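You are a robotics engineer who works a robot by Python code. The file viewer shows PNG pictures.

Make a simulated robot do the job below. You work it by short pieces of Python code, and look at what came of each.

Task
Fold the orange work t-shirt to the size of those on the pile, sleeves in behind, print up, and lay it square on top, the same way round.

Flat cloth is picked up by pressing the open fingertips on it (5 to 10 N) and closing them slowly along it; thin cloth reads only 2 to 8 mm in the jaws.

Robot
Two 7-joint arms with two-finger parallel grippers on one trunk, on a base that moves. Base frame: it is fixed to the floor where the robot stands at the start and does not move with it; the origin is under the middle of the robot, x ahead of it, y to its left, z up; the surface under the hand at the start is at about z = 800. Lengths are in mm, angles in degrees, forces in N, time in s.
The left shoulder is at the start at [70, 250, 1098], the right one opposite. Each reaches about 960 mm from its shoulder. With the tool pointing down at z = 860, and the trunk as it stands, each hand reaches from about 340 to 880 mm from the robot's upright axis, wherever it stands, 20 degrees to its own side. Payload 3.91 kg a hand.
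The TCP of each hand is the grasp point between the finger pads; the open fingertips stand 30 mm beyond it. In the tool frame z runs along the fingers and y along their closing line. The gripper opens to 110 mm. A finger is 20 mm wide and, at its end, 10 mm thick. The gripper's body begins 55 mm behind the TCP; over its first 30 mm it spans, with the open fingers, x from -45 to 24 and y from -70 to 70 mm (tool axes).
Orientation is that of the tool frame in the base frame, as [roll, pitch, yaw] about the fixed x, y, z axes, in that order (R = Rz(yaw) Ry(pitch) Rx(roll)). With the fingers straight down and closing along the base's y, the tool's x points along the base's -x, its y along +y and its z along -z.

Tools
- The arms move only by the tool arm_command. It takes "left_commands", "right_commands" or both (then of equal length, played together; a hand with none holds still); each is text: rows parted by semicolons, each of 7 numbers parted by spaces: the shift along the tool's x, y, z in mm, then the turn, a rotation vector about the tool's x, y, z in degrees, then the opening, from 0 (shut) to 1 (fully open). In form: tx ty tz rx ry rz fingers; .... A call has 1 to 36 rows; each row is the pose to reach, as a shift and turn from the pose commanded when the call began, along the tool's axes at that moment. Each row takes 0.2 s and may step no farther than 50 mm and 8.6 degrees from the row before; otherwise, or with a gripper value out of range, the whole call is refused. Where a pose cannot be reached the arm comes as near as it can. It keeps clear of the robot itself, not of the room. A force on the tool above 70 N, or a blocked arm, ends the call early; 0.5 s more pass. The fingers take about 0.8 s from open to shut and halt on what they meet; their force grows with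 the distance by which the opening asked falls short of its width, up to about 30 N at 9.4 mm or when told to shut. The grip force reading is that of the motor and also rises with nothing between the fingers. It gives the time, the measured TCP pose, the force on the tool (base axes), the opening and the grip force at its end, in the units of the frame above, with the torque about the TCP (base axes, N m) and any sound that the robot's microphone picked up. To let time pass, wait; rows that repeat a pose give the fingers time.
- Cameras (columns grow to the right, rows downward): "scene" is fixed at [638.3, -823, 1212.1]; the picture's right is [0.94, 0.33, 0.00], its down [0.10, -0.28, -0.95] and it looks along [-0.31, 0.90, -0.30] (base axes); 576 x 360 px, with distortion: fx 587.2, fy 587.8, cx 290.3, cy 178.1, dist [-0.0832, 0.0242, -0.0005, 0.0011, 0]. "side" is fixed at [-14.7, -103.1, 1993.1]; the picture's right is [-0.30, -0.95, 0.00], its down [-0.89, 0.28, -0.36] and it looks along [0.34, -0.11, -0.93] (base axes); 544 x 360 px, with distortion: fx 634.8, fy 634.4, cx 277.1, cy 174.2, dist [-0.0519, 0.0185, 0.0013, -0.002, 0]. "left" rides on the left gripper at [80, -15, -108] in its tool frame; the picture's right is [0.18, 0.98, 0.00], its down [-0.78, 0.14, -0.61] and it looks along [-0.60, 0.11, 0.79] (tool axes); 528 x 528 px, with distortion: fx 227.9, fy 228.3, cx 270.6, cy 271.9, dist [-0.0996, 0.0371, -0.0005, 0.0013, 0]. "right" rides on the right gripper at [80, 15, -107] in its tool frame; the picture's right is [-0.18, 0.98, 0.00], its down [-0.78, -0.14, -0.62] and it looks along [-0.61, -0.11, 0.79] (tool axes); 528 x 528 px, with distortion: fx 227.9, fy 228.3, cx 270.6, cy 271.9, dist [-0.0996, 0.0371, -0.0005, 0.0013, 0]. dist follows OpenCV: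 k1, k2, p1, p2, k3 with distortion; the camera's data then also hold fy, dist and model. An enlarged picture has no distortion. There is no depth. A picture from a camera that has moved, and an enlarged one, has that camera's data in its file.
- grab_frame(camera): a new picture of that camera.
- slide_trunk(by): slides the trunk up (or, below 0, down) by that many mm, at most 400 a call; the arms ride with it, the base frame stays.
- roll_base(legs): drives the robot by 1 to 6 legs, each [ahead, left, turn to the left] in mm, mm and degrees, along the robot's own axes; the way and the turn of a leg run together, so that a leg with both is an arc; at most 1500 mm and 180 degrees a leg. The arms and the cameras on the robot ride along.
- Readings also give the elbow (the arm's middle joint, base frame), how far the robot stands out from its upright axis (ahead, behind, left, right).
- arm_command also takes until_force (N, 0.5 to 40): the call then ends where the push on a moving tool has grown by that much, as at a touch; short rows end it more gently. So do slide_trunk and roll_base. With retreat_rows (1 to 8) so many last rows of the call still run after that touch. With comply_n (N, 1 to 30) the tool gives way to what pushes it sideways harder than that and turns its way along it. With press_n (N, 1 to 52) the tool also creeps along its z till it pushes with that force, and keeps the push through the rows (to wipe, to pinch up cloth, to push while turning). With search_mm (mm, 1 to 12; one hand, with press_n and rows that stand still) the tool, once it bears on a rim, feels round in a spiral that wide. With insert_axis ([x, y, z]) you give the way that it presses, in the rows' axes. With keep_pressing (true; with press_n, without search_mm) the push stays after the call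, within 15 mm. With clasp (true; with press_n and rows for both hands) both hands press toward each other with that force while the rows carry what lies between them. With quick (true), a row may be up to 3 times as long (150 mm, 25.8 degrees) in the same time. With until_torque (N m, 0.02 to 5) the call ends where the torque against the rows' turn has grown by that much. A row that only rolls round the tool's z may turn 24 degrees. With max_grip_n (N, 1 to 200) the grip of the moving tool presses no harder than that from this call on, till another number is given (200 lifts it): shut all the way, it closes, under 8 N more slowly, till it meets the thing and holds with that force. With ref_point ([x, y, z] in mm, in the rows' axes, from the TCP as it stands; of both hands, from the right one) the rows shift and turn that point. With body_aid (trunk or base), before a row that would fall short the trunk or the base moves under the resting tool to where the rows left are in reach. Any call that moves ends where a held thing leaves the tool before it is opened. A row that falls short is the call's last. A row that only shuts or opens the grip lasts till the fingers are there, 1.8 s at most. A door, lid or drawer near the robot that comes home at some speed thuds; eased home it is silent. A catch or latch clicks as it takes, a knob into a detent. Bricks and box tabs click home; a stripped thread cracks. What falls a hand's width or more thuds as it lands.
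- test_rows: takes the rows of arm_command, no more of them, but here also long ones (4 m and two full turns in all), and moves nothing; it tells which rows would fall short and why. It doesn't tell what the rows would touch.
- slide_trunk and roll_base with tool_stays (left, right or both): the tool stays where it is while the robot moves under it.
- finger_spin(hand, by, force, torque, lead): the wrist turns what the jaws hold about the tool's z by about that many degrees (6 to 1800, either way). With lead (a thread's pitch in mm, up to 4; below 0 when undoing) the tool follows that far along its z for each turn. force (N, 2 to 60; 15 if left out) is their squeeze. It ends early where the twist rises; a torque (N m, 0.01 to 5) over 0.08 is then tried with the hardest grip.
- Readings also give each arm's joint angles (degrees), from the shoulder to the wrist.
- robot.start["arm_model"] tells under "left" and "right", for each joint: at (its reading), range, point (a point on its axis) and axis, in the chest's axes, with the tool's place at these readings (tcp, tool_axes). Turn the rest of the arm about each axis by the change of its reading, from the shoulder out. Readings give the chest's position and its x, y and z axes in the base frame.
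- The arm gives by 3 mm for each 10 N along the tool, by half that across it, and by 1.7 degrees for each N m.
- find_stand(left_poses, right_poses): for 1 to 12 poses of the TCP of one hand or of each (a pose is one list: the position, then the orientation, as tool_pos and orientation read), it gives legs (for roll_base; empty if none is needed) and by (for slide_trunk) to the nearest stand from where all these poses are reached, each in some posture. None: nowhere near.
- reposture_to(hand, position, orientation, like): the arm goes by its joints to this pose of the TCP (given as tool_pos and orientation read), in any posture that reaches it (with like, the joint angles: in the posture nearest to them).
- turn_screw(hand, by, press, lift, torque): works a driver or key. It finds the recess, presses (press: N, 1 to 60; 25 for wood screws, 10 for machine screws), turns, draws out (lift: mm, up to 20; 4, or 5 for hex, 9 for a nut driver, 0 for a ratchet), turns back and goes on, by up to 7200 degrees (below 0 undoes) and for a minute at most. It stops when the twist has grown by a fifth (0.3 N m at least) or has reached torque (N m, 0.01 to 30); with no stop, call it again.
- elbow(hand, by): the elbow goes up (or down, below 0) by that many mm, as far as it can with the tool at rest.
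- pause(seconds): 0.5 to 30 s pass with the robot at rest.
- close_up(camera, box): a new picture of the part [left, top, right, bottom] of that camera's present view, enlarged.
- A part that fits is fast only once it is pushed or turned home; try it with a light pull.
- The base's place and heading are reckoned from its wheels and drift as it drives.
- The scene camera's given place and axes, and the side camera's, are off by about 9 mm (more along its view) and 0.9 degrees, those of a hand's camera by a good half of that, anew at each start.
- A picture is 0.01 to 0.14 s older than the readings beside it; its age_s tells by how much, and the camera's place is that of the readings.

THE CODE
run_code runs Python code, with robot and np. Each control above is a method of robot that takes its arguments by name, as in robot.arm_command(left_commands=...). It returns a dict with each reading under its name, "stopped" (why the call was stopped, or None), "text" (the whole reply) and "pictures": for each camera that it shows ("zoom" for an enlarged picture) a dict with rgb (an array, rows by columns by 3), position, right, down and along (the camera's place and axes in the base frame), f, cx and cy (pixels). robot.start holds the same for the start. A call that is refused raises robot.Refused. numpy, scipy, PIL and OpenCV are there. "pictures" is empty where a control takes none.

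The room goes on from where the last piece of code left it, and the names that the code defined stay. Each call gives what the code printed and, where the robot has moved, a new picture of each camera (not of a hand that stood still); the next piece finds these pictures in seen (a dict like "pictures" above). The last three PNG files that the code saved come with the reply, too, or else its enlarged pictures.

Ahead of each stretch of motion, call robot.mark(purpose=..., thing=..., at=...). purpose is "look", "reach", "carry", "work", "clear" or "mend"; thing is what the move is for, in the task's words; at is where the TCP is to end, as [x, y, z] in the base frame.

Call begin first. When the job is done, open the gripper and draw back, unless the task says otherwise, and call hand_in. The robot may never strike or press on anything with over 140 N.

Request:
begin()

```text
The code runs in /workdir/runs/start0.
t: 0.0
left_tool_pos: [607.7, 46.0, 1091.7]
left_orientation: [180.0, -0.1, 179.9]
left_ft_force: [0.0, 0.0, 0.0]
left_ft_torque: [0.0, 0.0, 0.0]
left_gripper_width: 109.9
left_grasp_force: 0.1
left_joint angles: [109.7, 20.2, -90.8, 83.8, -72.2, 97.9, -115.4]
left_elbow: [429.9, 370.1, 1227.0]
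right_tool_pos: [432.6, -387.2, 1064.7]
right_orientation: [-179.7, 0.4, -179.8]
right_ft_force: [0.0, 0.0, 0.0]
right_ft_torque: [0.0, 0.0, 0.0]
right_gripper_width: 109.9
right_grasp_force: 0.0
right_joint angles: [138.9, 74.4, -118.4, 121.3, -70.3, 99.9, -134.8]
right_elbow: [158.9, -631.0, 1185.9]
trunk travel left (down, up): [-533.0, 407.0]
robot x, y, heading: [3.4, -0.6, 0.0]
stands out: [660.0, 290.0, 440.0, 710.0]
chest position: [3.9, -1.5, 1098.0]
chest axes: [[1.0, 0.0, -0.0035], [0.0, 1.0, 0.0013], [0.0035, -0.0013, 1.0]]
at 0 s; pictures: scene, right, left, side
```

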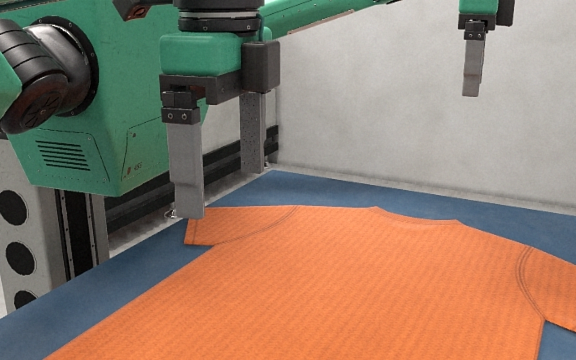

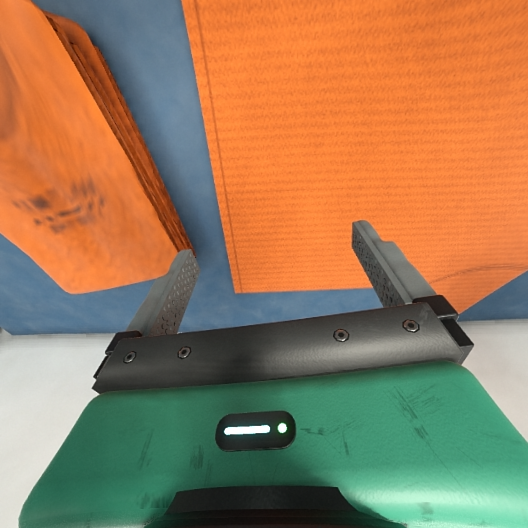

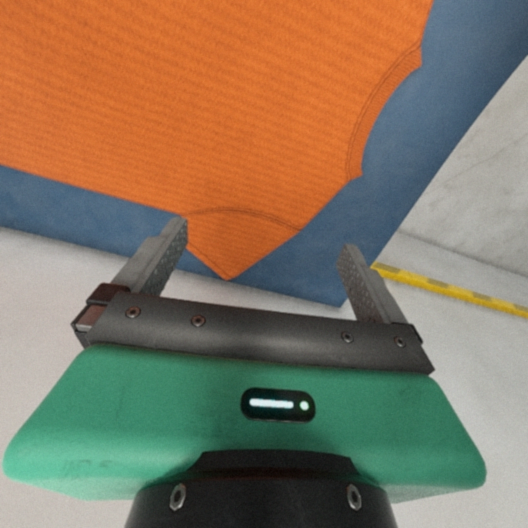

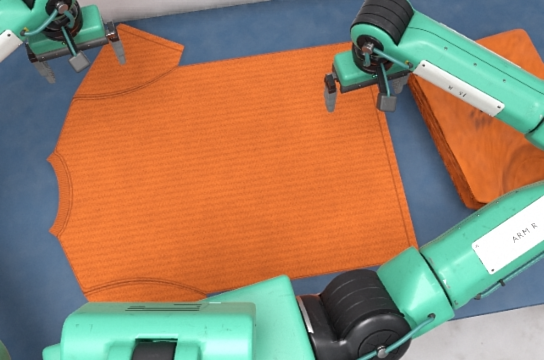

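```python
import numpy as np, cv2, os
from PIL import Image
print(robot.start.keys())
for k,v in robot.start['pictures'].items():
    print(k,{a:(b if a!='rgb' else b.shape) for a,b in v.items()})
print(robot.start['arm_model'])
r=robot.close_up(camera='side',box=[364,0,544,240])
Image.fromarray(r['pictures']['zoom']['rgb']).save('a.png'); print(r['text']); print({a:(b if a!='rgb' else b.shape) for a,b in r['pictures']['zoom'].items()})
r=robot.close_up(camera='right',box=[0,0,300,330])
Image.fromarray(r['pictures']['zoom']['rgb']).save('b.png')
Image.fromarray(robot.start['pictures']['side']['rgb']).resize((1088*3//2,720*3//2),Image.LANCZOS).save('c.png')
```

```text
dict_keys(['stopped', 'text', 't', 'left_tool_pos', 'left_orientation', 'left_ft_force', 'left_ft_torque', 'left_gripper_width', 'left_grasp_force', 'left_joint angles', 'left_elbow', 'right_tool_pos', 'right_orientation', 'right_ft_force', 'right_ft_torque', 'right_gripper_width', 'right_grasp_force', 'right_joint angles', 'right_elbow', 'trunk travel left (down, up)', 'robot x, y, heading', 'stands out', 'chest position', 'chest axes', 'pictures', 'arm_model'])
scene {'position': array([ 638.3, -823. , 1212.1]), 'right': array([0.9444, 0.3288, 0.    ]), 'down': array([ 0.0986, -0.2831, -0.954 ]), 'along': array([-0.3137,  0.901 , -0.2997]), 'f': 587.2, 'cx': 290.3, 'cy': 178.1, 'fy': 587.8, 'dist': array([-0.0832,  0.0242, -0.0005,  0.0011,  0.    ]), 'model': 'radial', 'age_s': 0.024, 'rgb': (360, 576, 3)}
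right {'position': array([ 351.8, -372.6, 1171.1]), 'right': array([ 0.1748,  0.9846, -0.0051]), 'down': array([ 0.7725, -0.1339,  0.6208]), 'along': array([ 0.6105, -0.1125, -0.7839]), 'f': 227.9, 'cx': 270.6, 'cy': 271.9, 'fy': 228.3, 'dist': array([-0.0996,  0.0371, -0.0005,  0.0013,  0.    ]), 'model': 'radial', 'age_s': 0.02, 'rgb': (528, 528, 3)}
left {'position': array([ 527.2,   32.1, 1200.7]), 'right': array([-1.768e-01,  9.843e-01,  9.000e-04]), 'down': array([0.7776, 0.1392, 0.6131]), 'along': array([ 0.6033,  0.1091, -0.79  ]), 'f': 227.9, 'cx': 270.6, 'cy': 271.9, 'fy': 228.3, 'dist': array([-0.0996,  0.0371, -0.0005,  0.0013,  0.    ]), 'model': 'radial', 'age_s': 0.036, 'rgb': (528, 528, 3)}
side {'position': array([ -14.7, -103.1, 1993.1]), 'right': array([-0.3032, -0.9529,  0.    ]), 'down': array([-0.8893,  0.283 , -0.3592]), 'along': array([ 0.3423, -0.1089, -0.9333]), 'f': 634.8, 'cx': 277.1, 'cy': 174.2, 'fy': 634.4, 'dist': array([-0.0519,  0.0185,  0.0013, -0.002 ,  0.    ]), 'model': 'radial', 'age_s': 0.037, 'rgb': (360, 544, 3)}
{'left': {'at': [109.74, 20.24, -90.79, 83.79, -72.17, 97.85, -115.44], 'range': [[-66.0, 170.0], [-23.0, 147.0], [-147.0, 147.0], [2.0, 144.0], [-164.0, 164.0], [-115.0, 115.0], [-172.0, 172.0]], 'point': [[66.1, 175.8, 0.3], [66.1, 251.4, 0.2], [172.0, 293.0, 38.6], [425.5, 371.2, 130.2], [492.5, 274.2, 152.9], [599.0, 49.0, 188.2], [599.2, 48.9, 133.2]], 'axis': [[0.0, -1.0, 0.0013], [-0.3411, 0.0012, 0.94], [-0.882, -0.3464, -0.3196], [0.3366, 0.0117, -0.9416], [-0.4234, 0.895, -0.1402], [0.9037, 0.4281, 0.0032], [-0.0045, 0.0019, 1.0]], 'slides': [False, False, False, False, False, False, False], 'tcp': [599.8, 48.6, -1.8], 'tool_axes': [[-1.0, 0.0016, -0.0045], [0.0016, 1.0, -0.0019], [0.0045, -0.0019, -1.0]]}, 'right':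 {'at': [138.91, 74.41, -118.38, 121.32, -70.35, 99.88, -134.76], 'range': [[-66.0, 170.0], [-23.0, 147.0], [-147.0, 147.0], [2.0, 144.0], [-164.0, 164.0], [-115.0, 115.0], [-172.0, 172.0]], 'point': [[66.1, -173.0, 0.8], [66.1, -248.6, 0.9], [87.2, -364.1, 25.4], [154.8, -629.0, 89.3], [248.9, -559.8, 116.9], [422.4, -382.9, 160.9], [423.1, -383.4, 105.9]], 'axis': [[0.0, -1.0, 0.0013], [0.756, -0.0009, -0.6546], [0.176, -0.9629, 0.2045], [-0.3654, 0.129, 0.9219], [0.6894, 0.703, 0.1749], [-0.712, 0.702, -0.0156], [0.0135, -0.0085, -0.9999]], 'slides': [False, False, False, False, False, False, False], 'tcp': [424.9, -384.5, -29.1], 'tool_axes': [[-0.9999, -0.0029, -0.0135], [-0.0028, 1.0, -0.0085], [0.0135, -0.0085, -0.9999]]}}
1.47 times; it has an f, cx and cy of its own
{'position': array([ -14.7, -103.1, 1993.1]), 'right': array([-0.3032, -0.9529,  0.    ]), 'down': array([-0.8893,  0.283 , -0.3592]), 'along': array([ 0.3423, -0.1089, -0.9333]), 'f': 934.1, 'cx': 118.5, 'cy': 260.5, 'age_s': 0.037, 'rgb': (358, 544, 3)}
at 0 s; pictures: a.png, b.png, c.png
```

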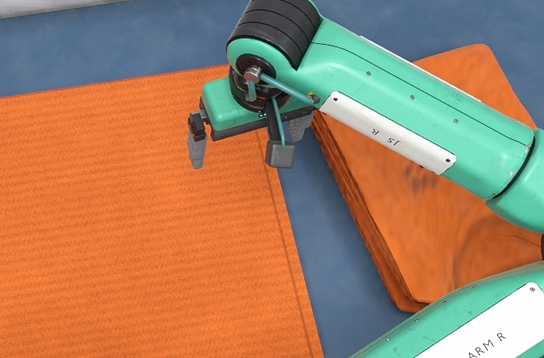

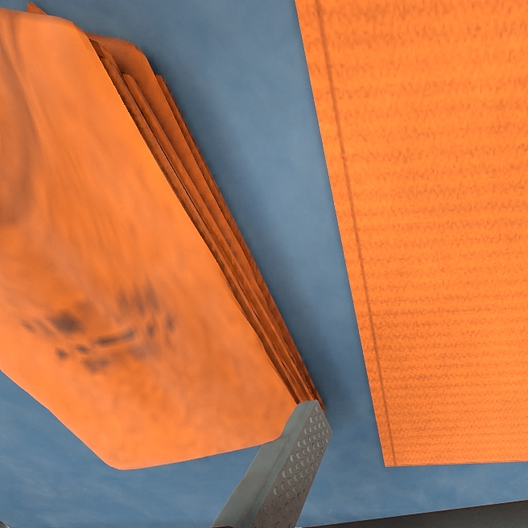

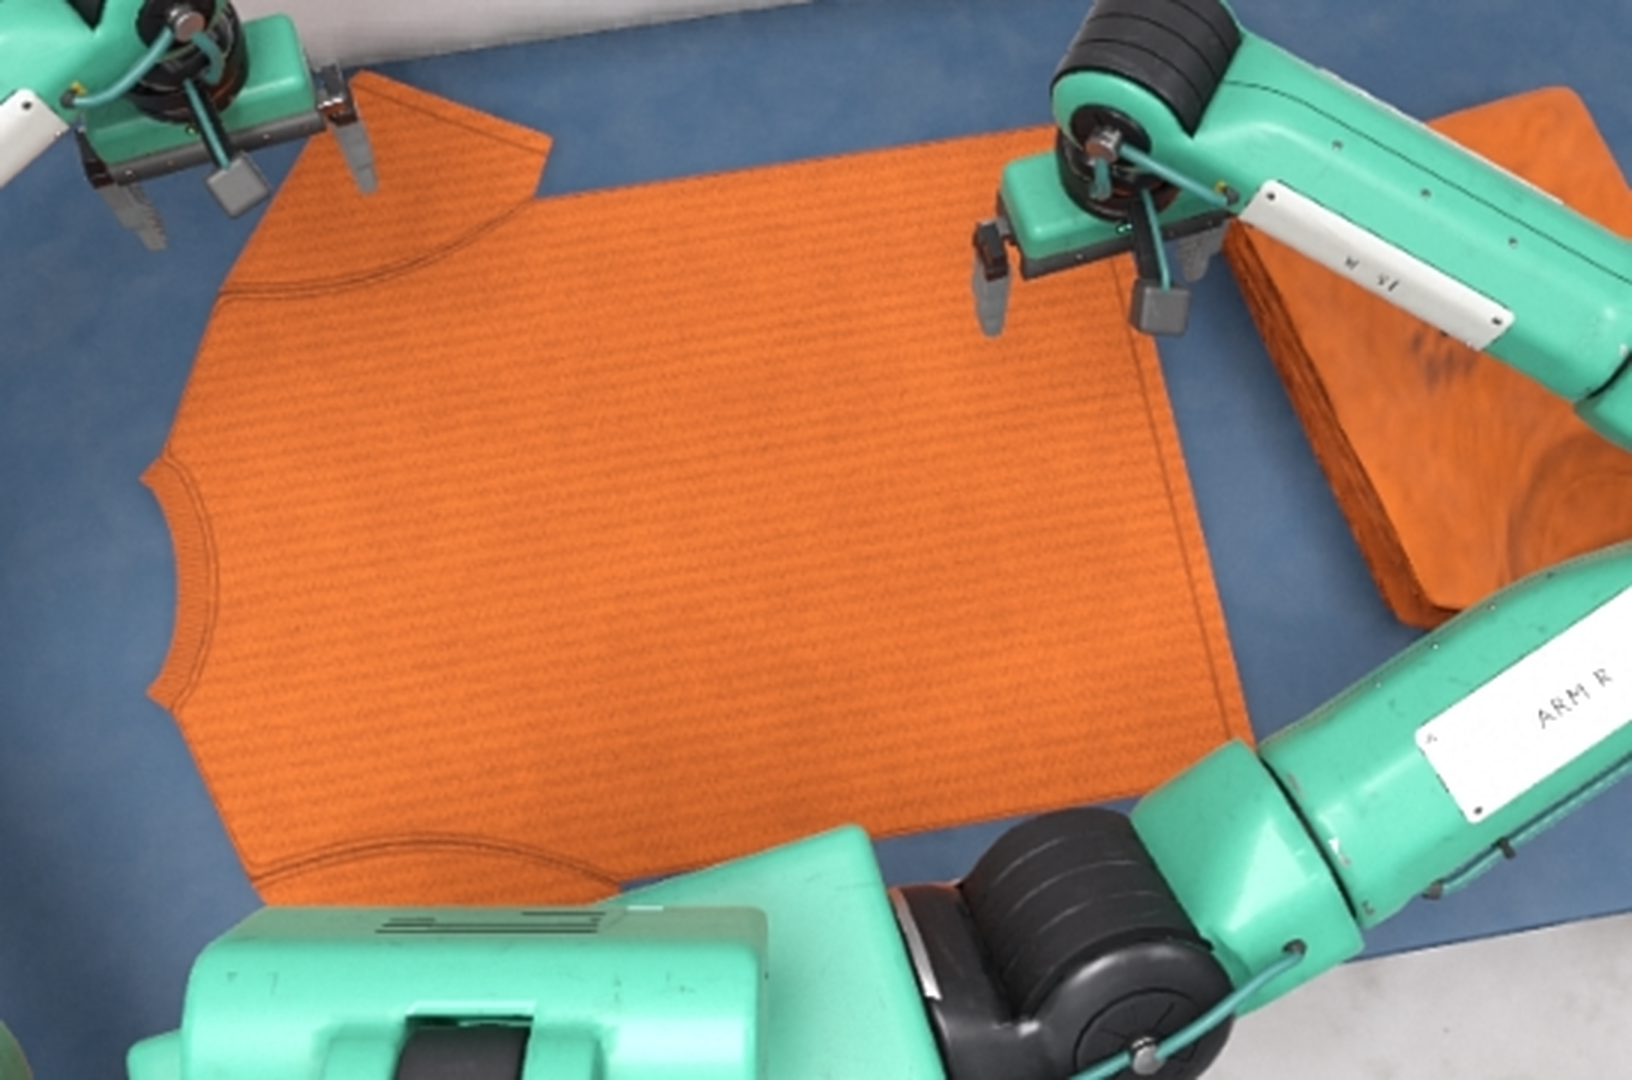

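```python
from scipy.spatial.transform import Rotation as Rot
def proj(c,P):
    P=np.asarray(P,float); d=P-np.asarray(c['position'])
    x=d@c['right']; y=d@c['down']; z=d@c['along']
    zz=np.where(z>1,z,np.nan)
    x=x/zz;y=y/zz
    if 'dist' in c and c['dist'] is not None:
        k1,k2,p1,p2,k3=c['dist']; r2=x*x+y*y
        rad=1+k1*r2+k2*r2**2+k3*r2**3
        x,y=x*rad+2*p1*x*y+p2*(r2+2*x*x), y*rad+p1*(r2+2*y*y)+2*p2*x*y
    return np.stack([c['f']*x+c['cx'],c.get('fy',c['f'])*y+c['cy']],-1)
def ray(c,u,v):
    K=np.array([[c['f'],0,c['cx']],[0,c.get('fy',c['f']),c['cy']],[0,0,1]])
    D=np.array(c['dist'],float) if c.get('dist') is not None else np.zeros(5)
    p=cv2.undistortPointsIter(np.array([[[u,v]]],float),K,D,None,None,(3,100,1e-9))[0,0]
    d=p[0]*np.array(c['right'])+p[1]*np.array(c['down'])+np.array(c['along'])
    return d/np.linalg.norm(d)
def hit(c,u,v,z=800):
    d=ray(c,u,v); o=np.array(c['position']); return o+d*(z-o[2])/d[2]
def ortho(c,z=800,xr=(100,1000),yr=(-900,450),s=1.0,grid=True):
    # picture up = +x, picture right = -y
    xs=np.arange(xr[1],xr[0],-1/s); ys=np.arange(yr[1],yr[0],-1/s)
    X,Y=np.meshgrid(xs,ys,indexing='ij')
    uv=proj(c,np.stack([X,Y,np.full_like(X,z)],-1)); uv=np.nan_to_num(uv,nan=-10).astype(np.float32)
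    im=cv2.remap(c['rgb'],uv[...,0],uv[...,1],cv2.INTER_CUBIC)
    im=np.ascontiguousarray(im)
    if grid:
        ov=im.copy()
        for x in range(int(np.ceil(xr[0]/100))*100,xr[1],100):
            r=int((xr[1]-x)*s); cv2.line(ov,(0,r),(im.shape[1],r),(255,255,255),1); cv2.putText(im,str(x),(2,r-2),0,0.45,(255,255,0),1);cv2.putText(ov,str(x),(2,r-2),0,0.45,(255,255,0),1)
        for y in range(int(np.ceil(yr[0]/100))*100,yr[1],100):
            q=int((yr[1]-y)*s); cv2.line(ov,(q,0),(q,im.shape[0]),(255,255,255),1); cv2.putText(im,str(y),(q+2,12),0,0.45,(255,255,0),1);cv2.putText(ov,str(y),(q+2,12),0,0.45,(255,255,0),1)
        im=cv2.addWeighted(im,0.65,ov,0.35,0)
    return im
def sv(im,n): Image.fromarray(im).save(n)
P0=robot.start['pictures']
sv(ortho(P0['side'],xr=(-50,1000)),'a.png');sv(ortho(P0['right'],xr=(-50,1000)),'b.png');sv(ortho(P0['left'],xr=(-50,1000)),'c.png')
```

```text
at 0 s; pictures: a.png, b.png, c.png
```

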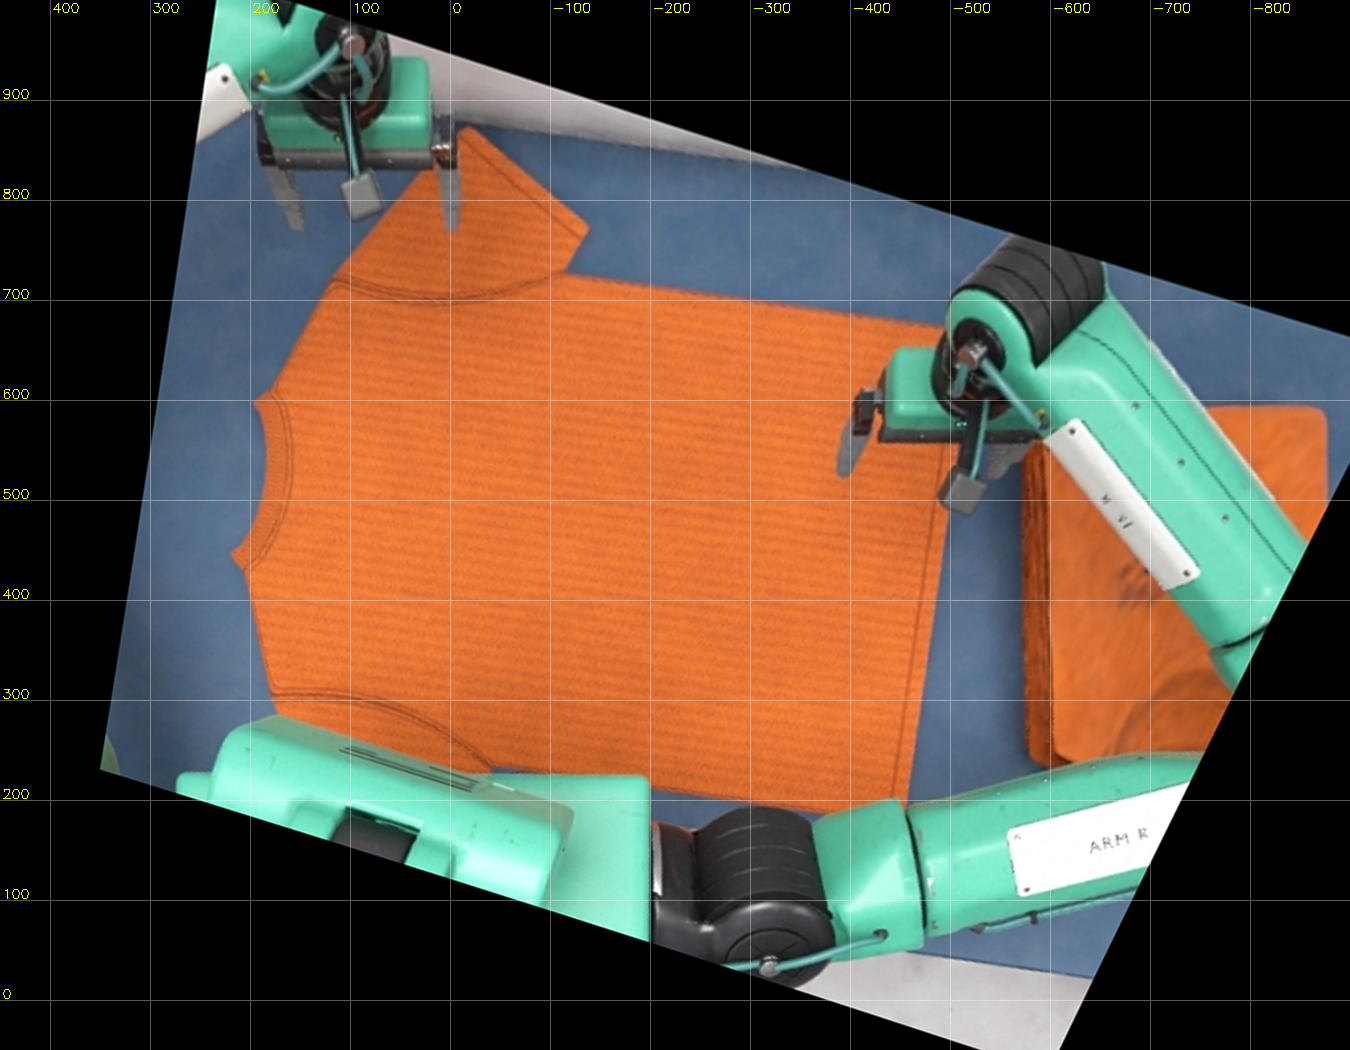

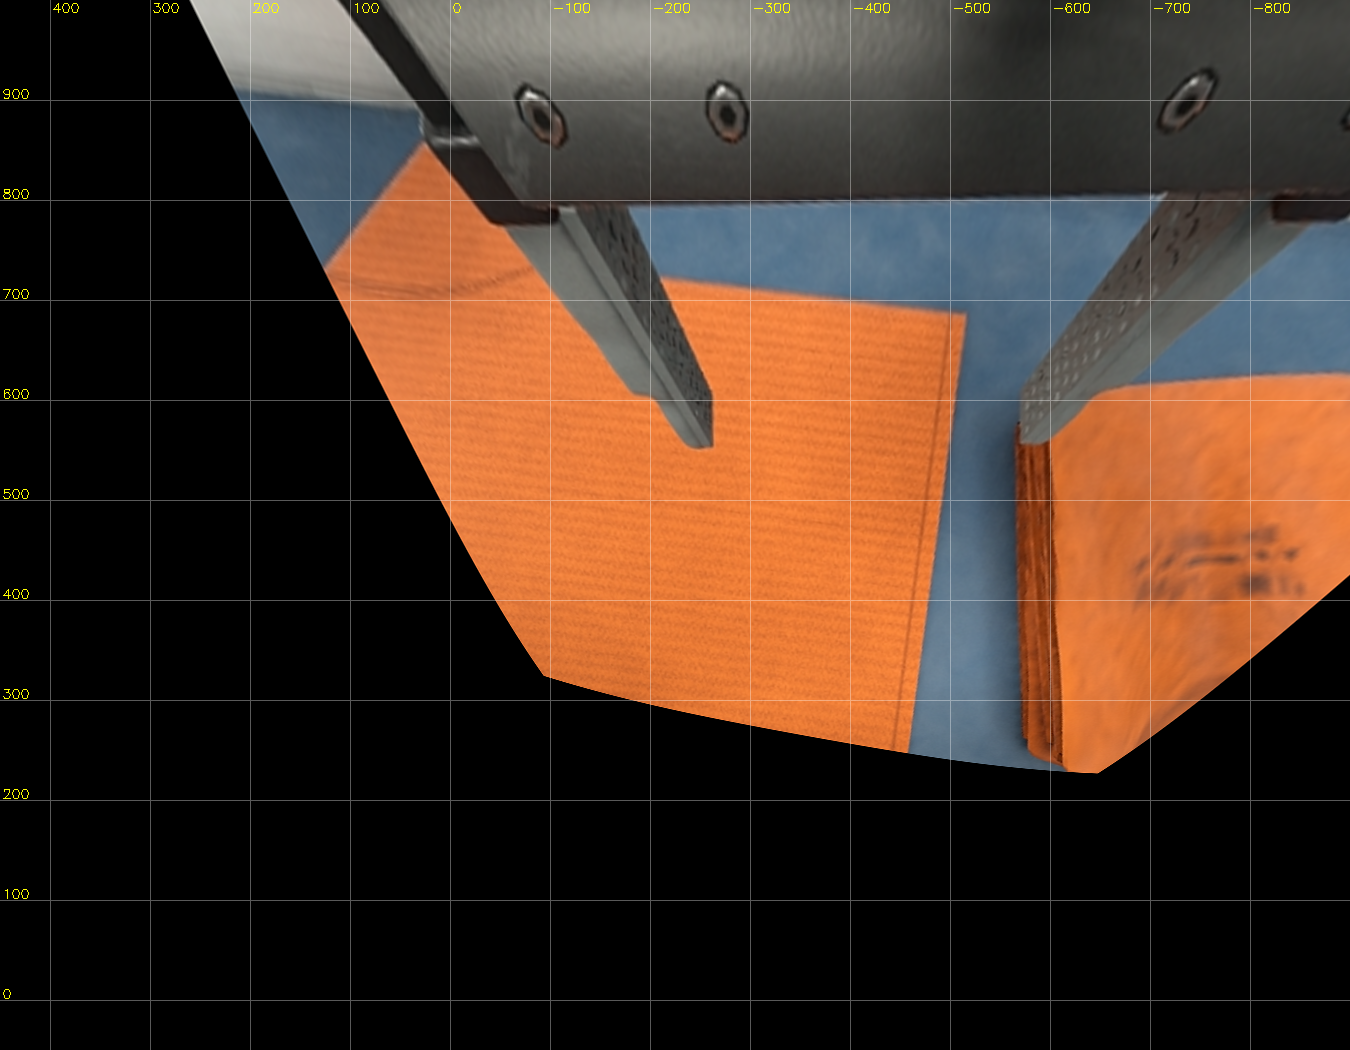

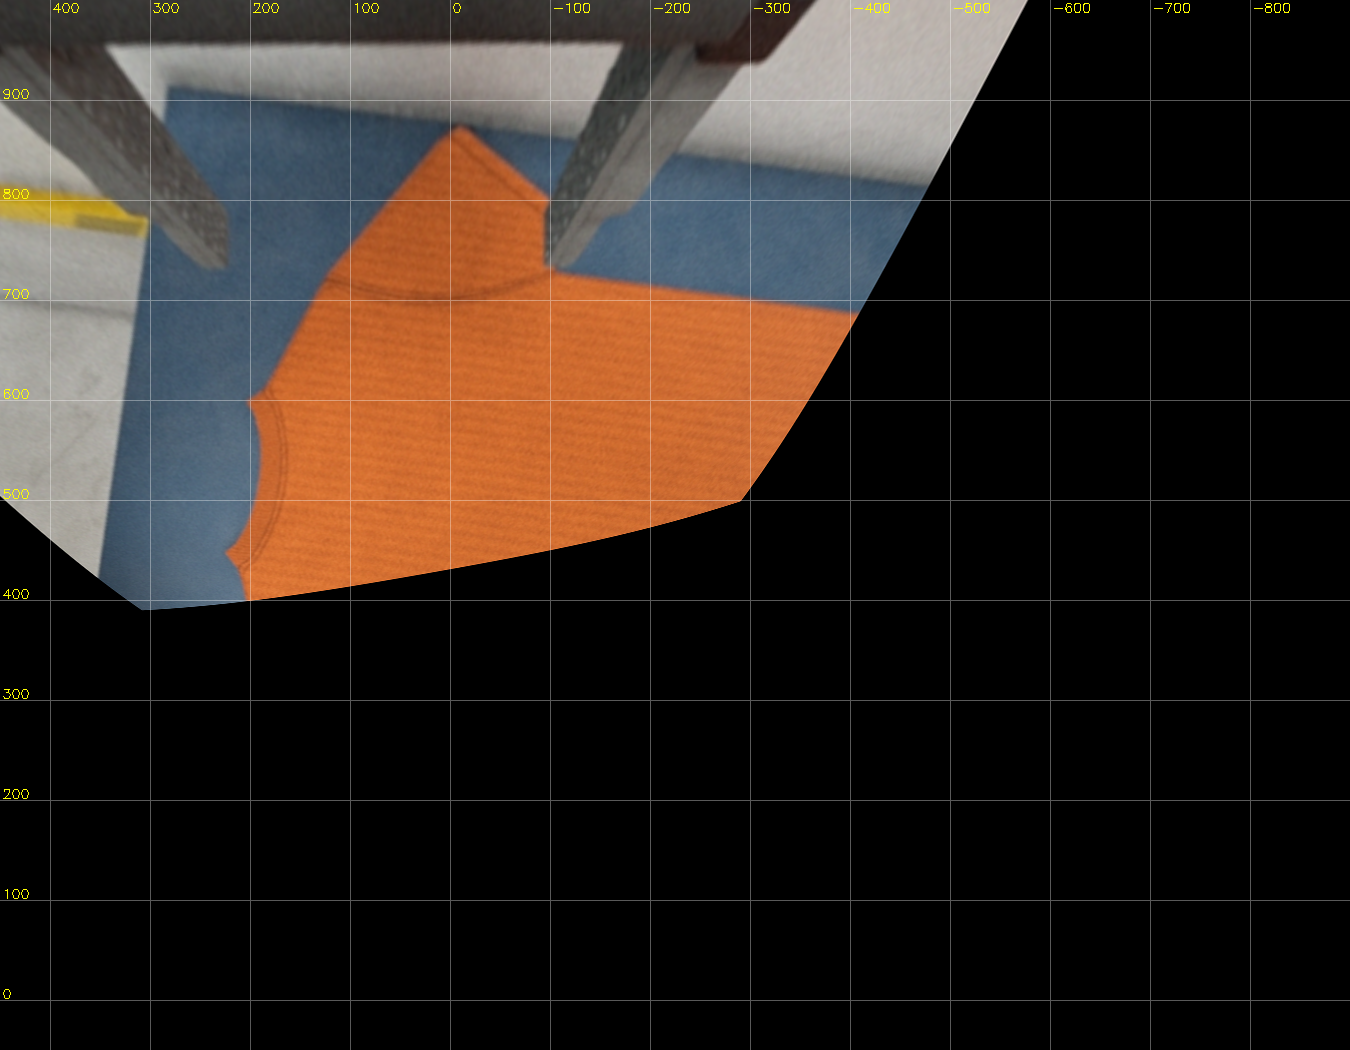

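```python
sv(ortho(P0['scene'],xr=(-50,1000)),'a.png')
r=robot.close_up(camera='side',box=[400,110,544,230]); Zs1=r['pictures']['zoom']
sv(cv2.resize(Zs1['rgb'],None,fx=2,fy=2,interpolation=cv2.INTER_CUBIC),'b.png')
r=robot.close_up(camera='right',box=[0,0,220,220]); Zr1=r['pictures']['zoom']
sv(cv2.resize(Zr1['rgb'],None,fx=2,fy=2,interpolation=cv2.INTER_CUBIC),'c.png')
```

```text
at 0 s; pictures: a.png, b.png, c.png
```

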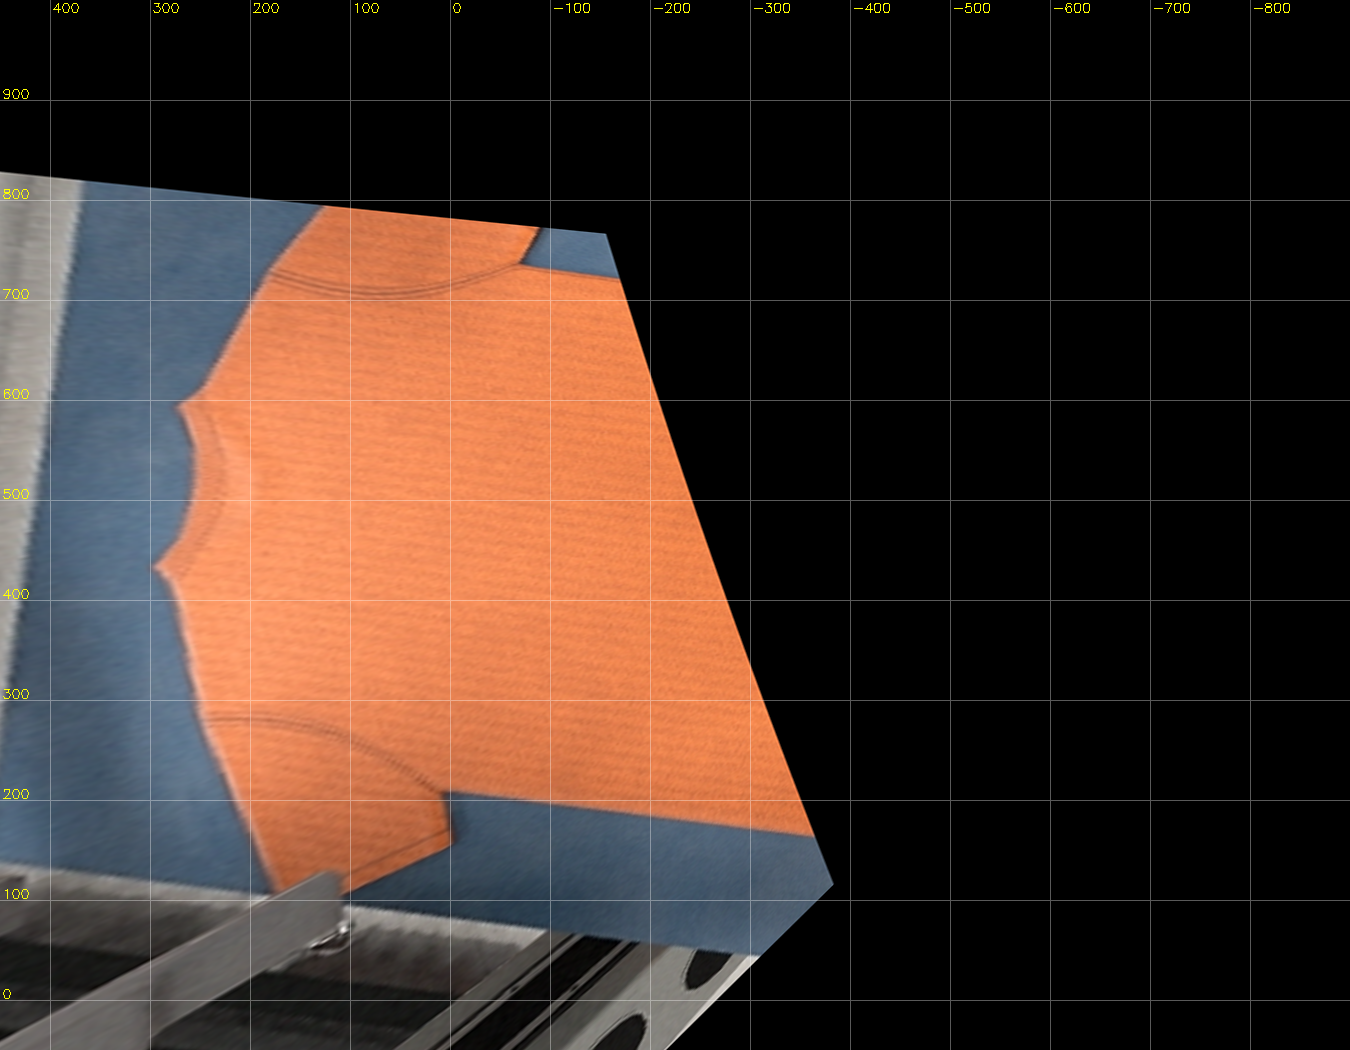

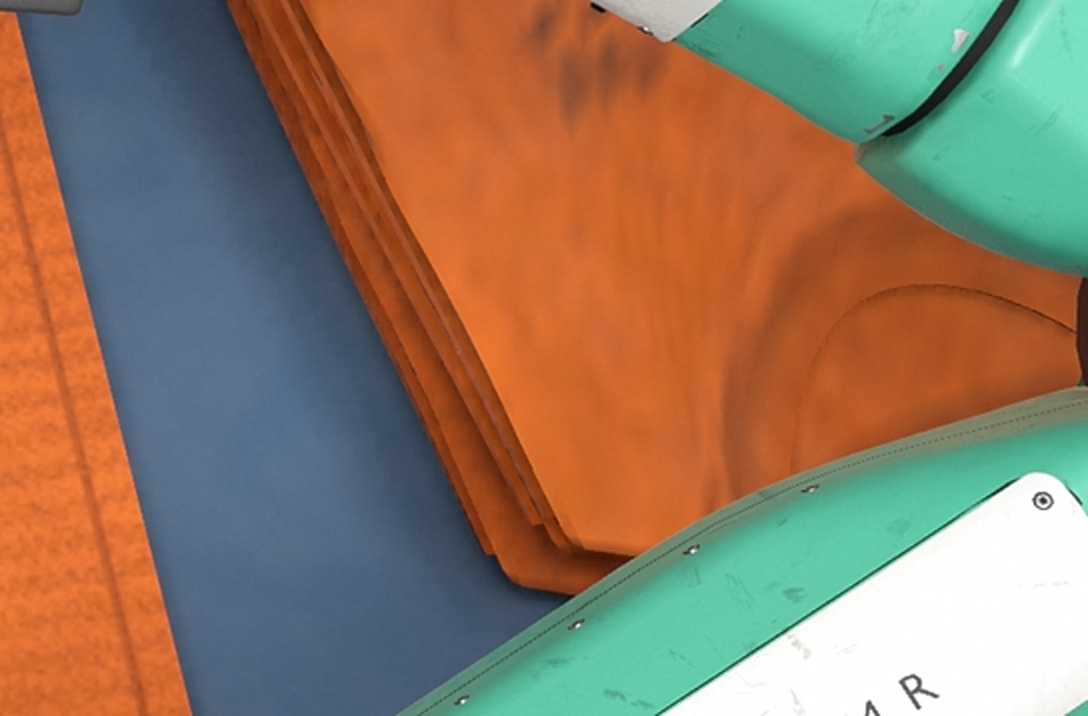

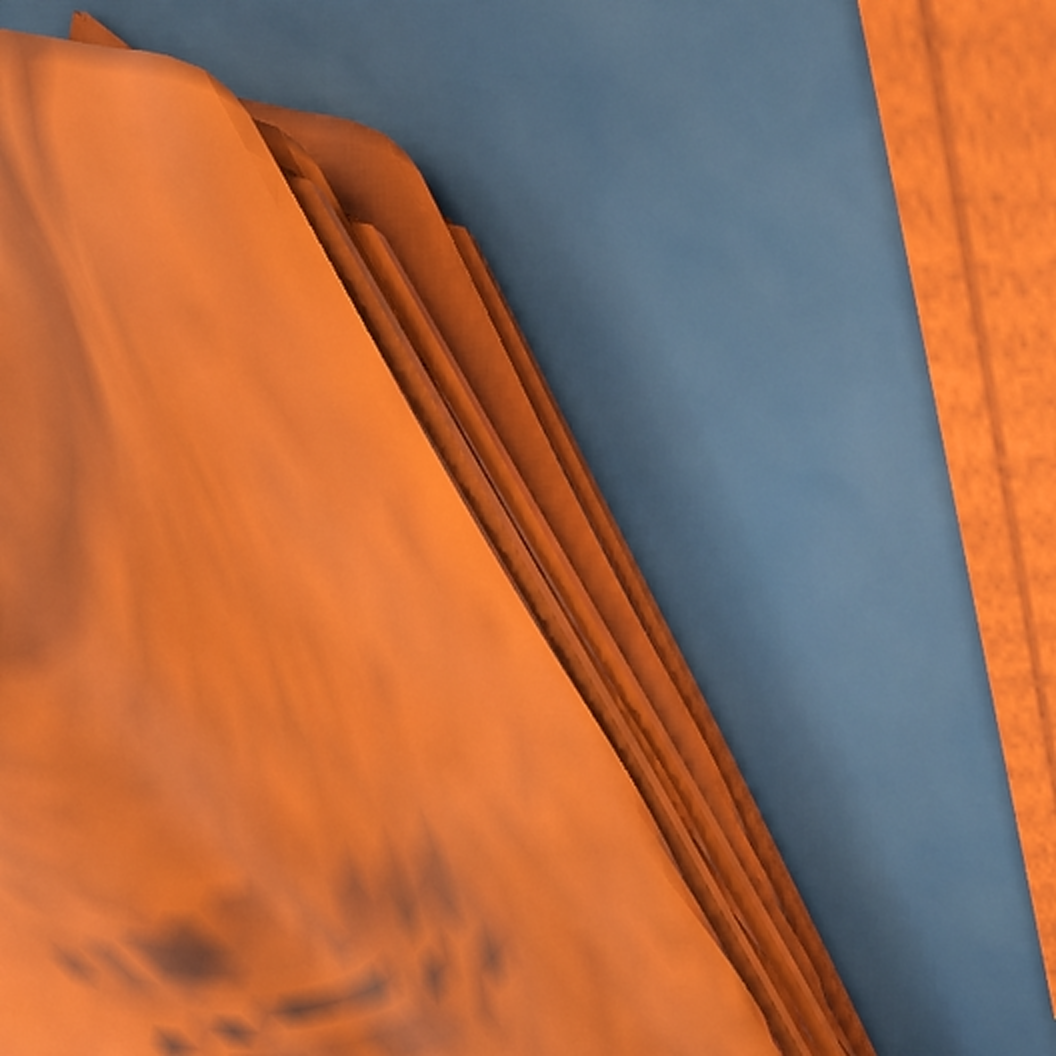

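```python
import time
def tri(obs):
    A=np.zeros((3,3));b=np.zeros(3)
    for c,u,v in obs:
        d=ray(c,u,v);o=np.array(c['position']);M=np.eye(3)-np.outer(d,d);A+=M;b+=M@o
    p=np.linalg.solve(A,b)
    return p,[np.linalg.norm(np.cross(p-np.array(c['position']),ray(c,u,v))) for c,u,v in obs]
print('bottom layer corner',tri([(Zs1,487/2,553/2),(Zr1,465/2,227/2)]))
print('2nd layer corner',tri([(Zs1,533/2,525/2),(Zr1,375/2,226/2)]))
print('top corner',tri([(Zs1,578/2,543/2),(Zr1,208/2,72/2)]))
print(hit(Zs1,487/2,553/2,805),hit(Zr1,465/2,227/2,805))
r=robot.close_up(camera='side',box=[400,20,544,130]); Zs2=r['pictures']['zoom']
ims=[ortho(c,z=850,xr=(180,660),yr=(-920,-480),s=1.5) for c in (P0['side'],P0['right'])]
sv(np.hstack(ims),'a.png')
r=robot.close_up(camera='left',box=[320,30,470,200]); Z=r['pictures']['zoom']
sv(cv2.resize(Z['rgb'],None,fx=2,fy=2,interpolation=cv2.INTER_CUBIC),'b.png')
r=robot.close_up(camera='scene',box=[160,180,330,280]); Z=r['pictures']['zoom']
sv(cv2.resize(Z['rgb'],None,fx=2,fy=2,interpolation=cv2.INTER_CUBIC),'c.png')
```

```text
bottom layer corner (array([ 257.84079491, -585.63223504,  776.66718331]), [np.float64(0.4784141879412678), np.float64(0.4784141879413499)])
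2nd layer corner (array([ 258.13010127, -597.29858457,  796.35980102]), [np.float64(0.1798696422099824), np.float64(0.17986964221009571)])
top corner (array([ 239.79304638, -594.02111711,  833.00896947]), [np.float64(0.5642040874443396), np.float64(0.5642040874445546)])
[ 251.66047208 -574.87685377  805.        ] [ 264.51433004 -569.84456134  805.        ]
at 0 s; pictures: a.png, b.png, c.png
```

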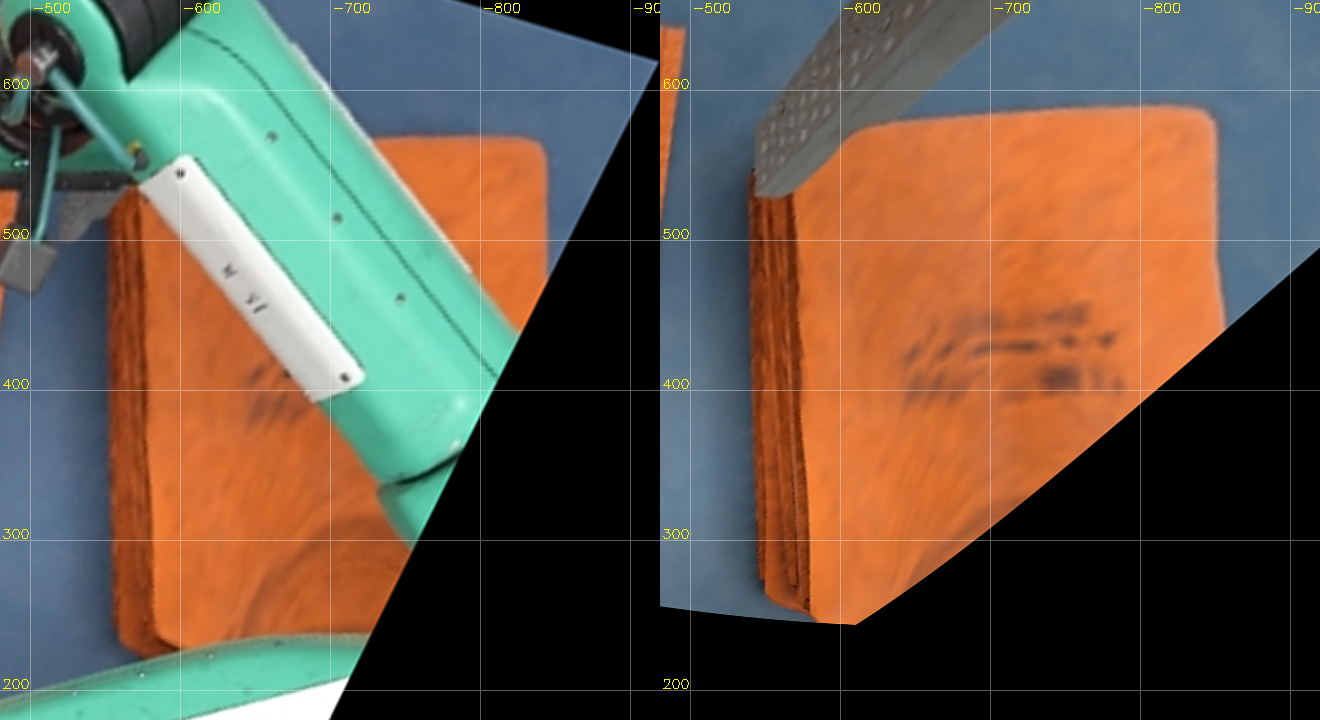

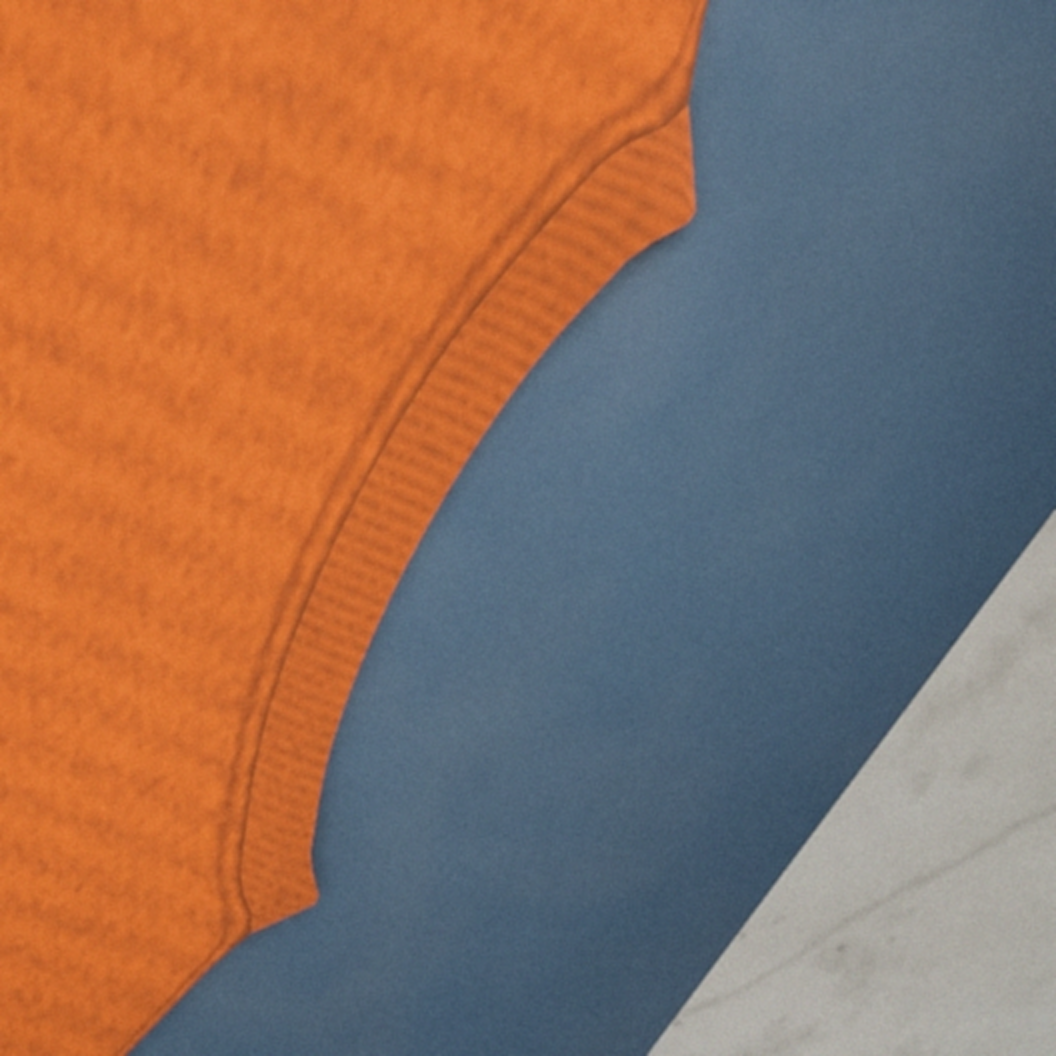

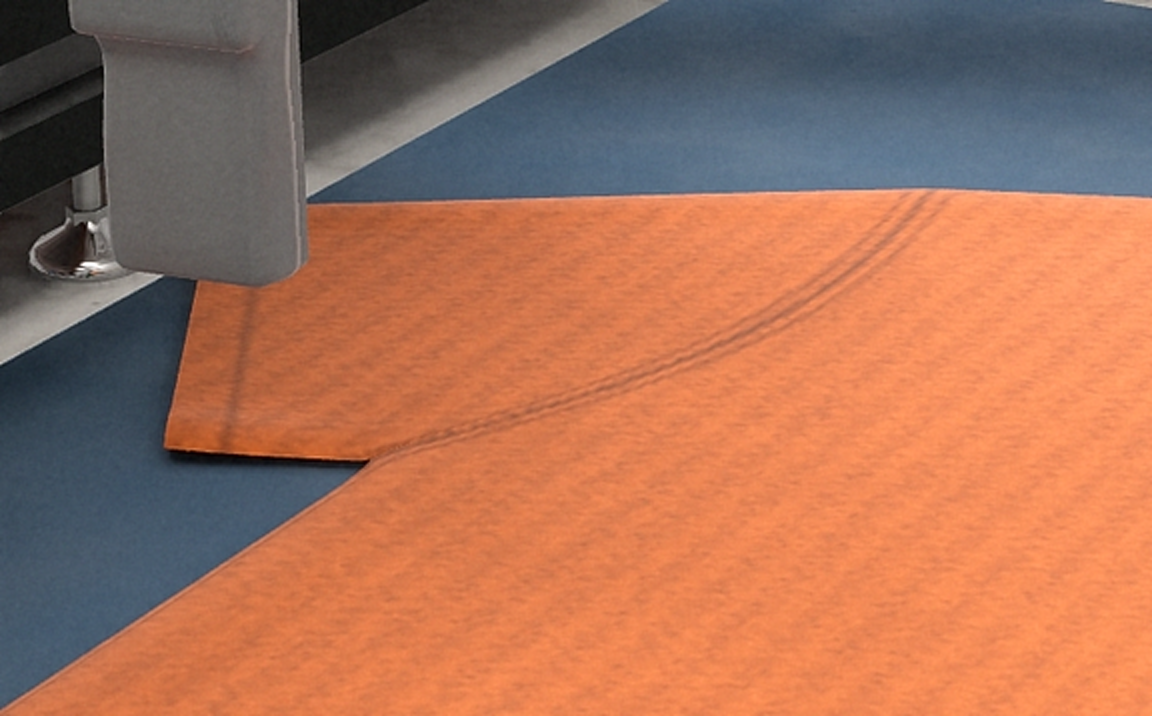

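```python
c=P0['scene']
d1=ray(c,47,250);d2=ray(c,107,250);o=c['position']
for hw in (50,70,90,110):
    print(hw,(o+d1*(-hw-o[1])/d1[1]).round(),(o+d2*(hw-o[1])/d2[1]).round())
# outline in each camera
def mask(im):
    f=im.astype(float); return ((f[...,0]-f[...,2])>70)&(f[...,0]>f[...,1]*1.25)
def corners(c,z=803,eps=4):
    im=ortho(c,z=z,xr=(0,1000),yr=(-560,400),s=2,grid=False)
    m=mask(im).astype(np.uint8)
    cs,_=cv2.findContours(m,cv2.RETR_EXTERNAL,cv2.CHAIN_APPROX_NONE)
    k=max(cs,key=cv2.contourArea); ap=cv2.approxPolyDP(k,eps*2,True)[:,0]
    return np.c_[1000-ap[:,1]/2,400-ap[:,0]/2]
for n in ('side','left','right'): print(n,corners(P0[n]).tolist())
r=robot.close_up(camera='scene',box=[0,100,280,340]); sv(cv2.resize(r['pictures']['zoom']['rgb'],None,fx=2,fy=2,interpolation=cv2.INTER_CUBIC),'a.png')
```

```text
50 [-105.  -50.  767.] [-48.  50. 734.]
70 [-86. -70. 779.] [-64.  70. 723.]
90 [-67. -90. 790.] [-80.  90. 712.]
110 [ -47. -110.  802.] [-95. 110. 701.]
side [[867.5, -12.5], [855.0, -7.5], [808.0, -11.5], [769.0, -7.0], [772.5, 5.0], [829.0, 14.0], [825.0, 29.0], [729.0, 110.0], [620.5, 171.0], [596.5, 194.0], [563.5, 183.5], [516.5, 184.0], [473.5, 196.0], [443.0, 217.0], [419.0, 202.5], [287.0, 172.0], [226.5, -16.0], [227.0, -38.5], [234.0, -45.0], [226.5, -99.5], [226.0, -187.5], [211.0, -205.5], [186.0, -376.0], [202.5, -441.5], [194.0, -453.5], [486.0, -497.0], [505.0, -487.0], [536.5, -505.0], [552.0, -506.5], [556.5, -430.5], [579.5, -431.5], [589.5, -426.0], [563.0, -419.5], [521.5, -394.5], [525.0, -386.5], [542.5, -386.0], [600.5, -405.0], [609.5, -412.0], [612.0, -426.0], [647.5, -443.0], [653.0, -455.0], [652.5, -484.0], [669.5, -492.0], [724.5, -116.5], [773.5, -136.0], [865.5, -27.5]]
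left [[685.0, -404.0], [726.0, -106.0], [736.5, -92.5], [799.5, -96.0], [866.5, -17.0], [868.5, -7.0], [851.5, 14.5], [727.0, 119.0], [616.0, 180.5], [598.5, 200.0], [563.5, 188.5], [522.0, 189.0], [476.0, 201.5], [447.0, 222.0], [431.5, 210.0], [400.5, 200.0], [449.0, -90.0], [499.0, -286.5], [571.5, -337.5]]
right [[848.5, 25.5], [726.5, 121.5], [461.0, -13.0], [325.5, -95.0], [287.5, -241.0], [248.5, -456.5], [681.5, -512.5], [718.0, -213.5], [602.5, -262.5], [554.5, -263.0], [551.0, -244.0], [559.5, -232.0], [599.0, -205.5], [608.5, -180.5], [767.0, -58.0], [779.0, -38.5], [845.0, 16.0]]
at 0 s; pictures: a.png
```

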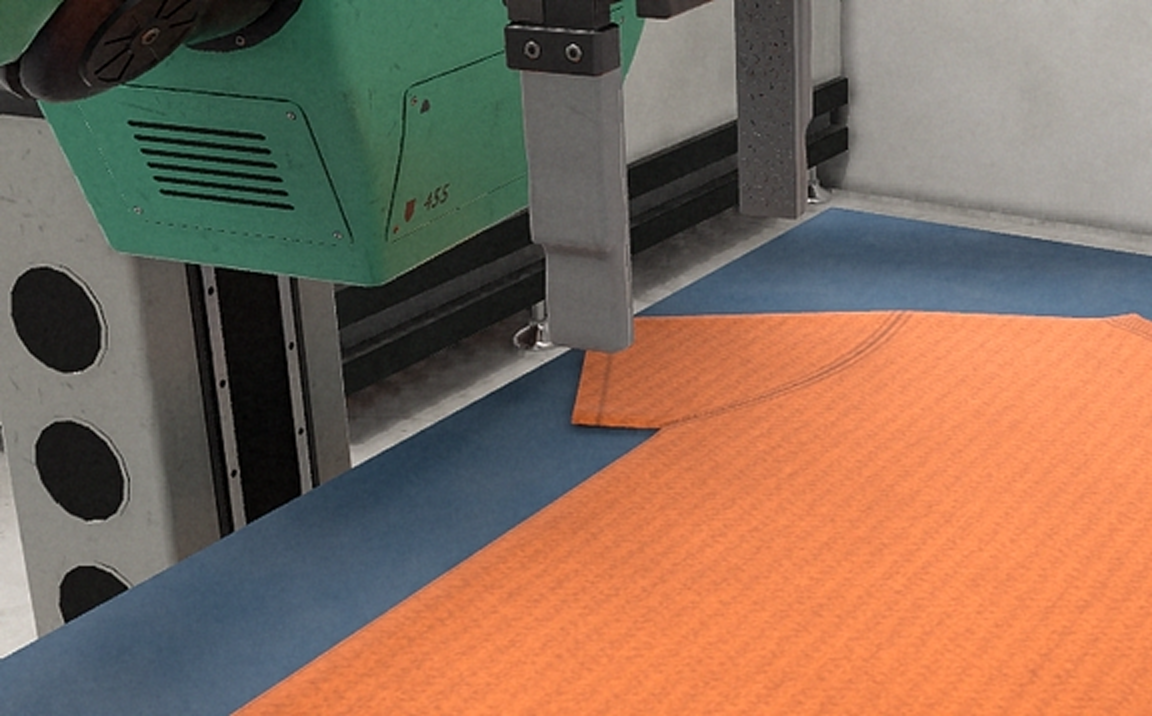

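```python
r=robot.close_up(camera='left',box=[330,160,528,358]); Zl=r['pictures']['zoom']; sv(cv2.resize(Zl['rgb'],None,fx=2,fy=2,interpolation=cv2.INTER_CUBIC),'a.png')
r=robot.close_up(camera='right',box=[0,260,130,390]); Zr2=r['pictures']['zoom']; sv(cv2.resize(Zr2['rgb'],None,fx=2,fy=2,interpolation=cv2.INTER_CUBIC),'b.png')
r=robot.close_up(camera='side',box=[90,0,290,80]); Zs3=r['pictures']['zoom']; sv(cv2.resize(Zs3['rgb'],None,fx=2,fy=2,interpolation=cv2.INTER_CUBIC),'c.png')
```

```text
at 0 s; pictures: a.png, b.png, c.png
```

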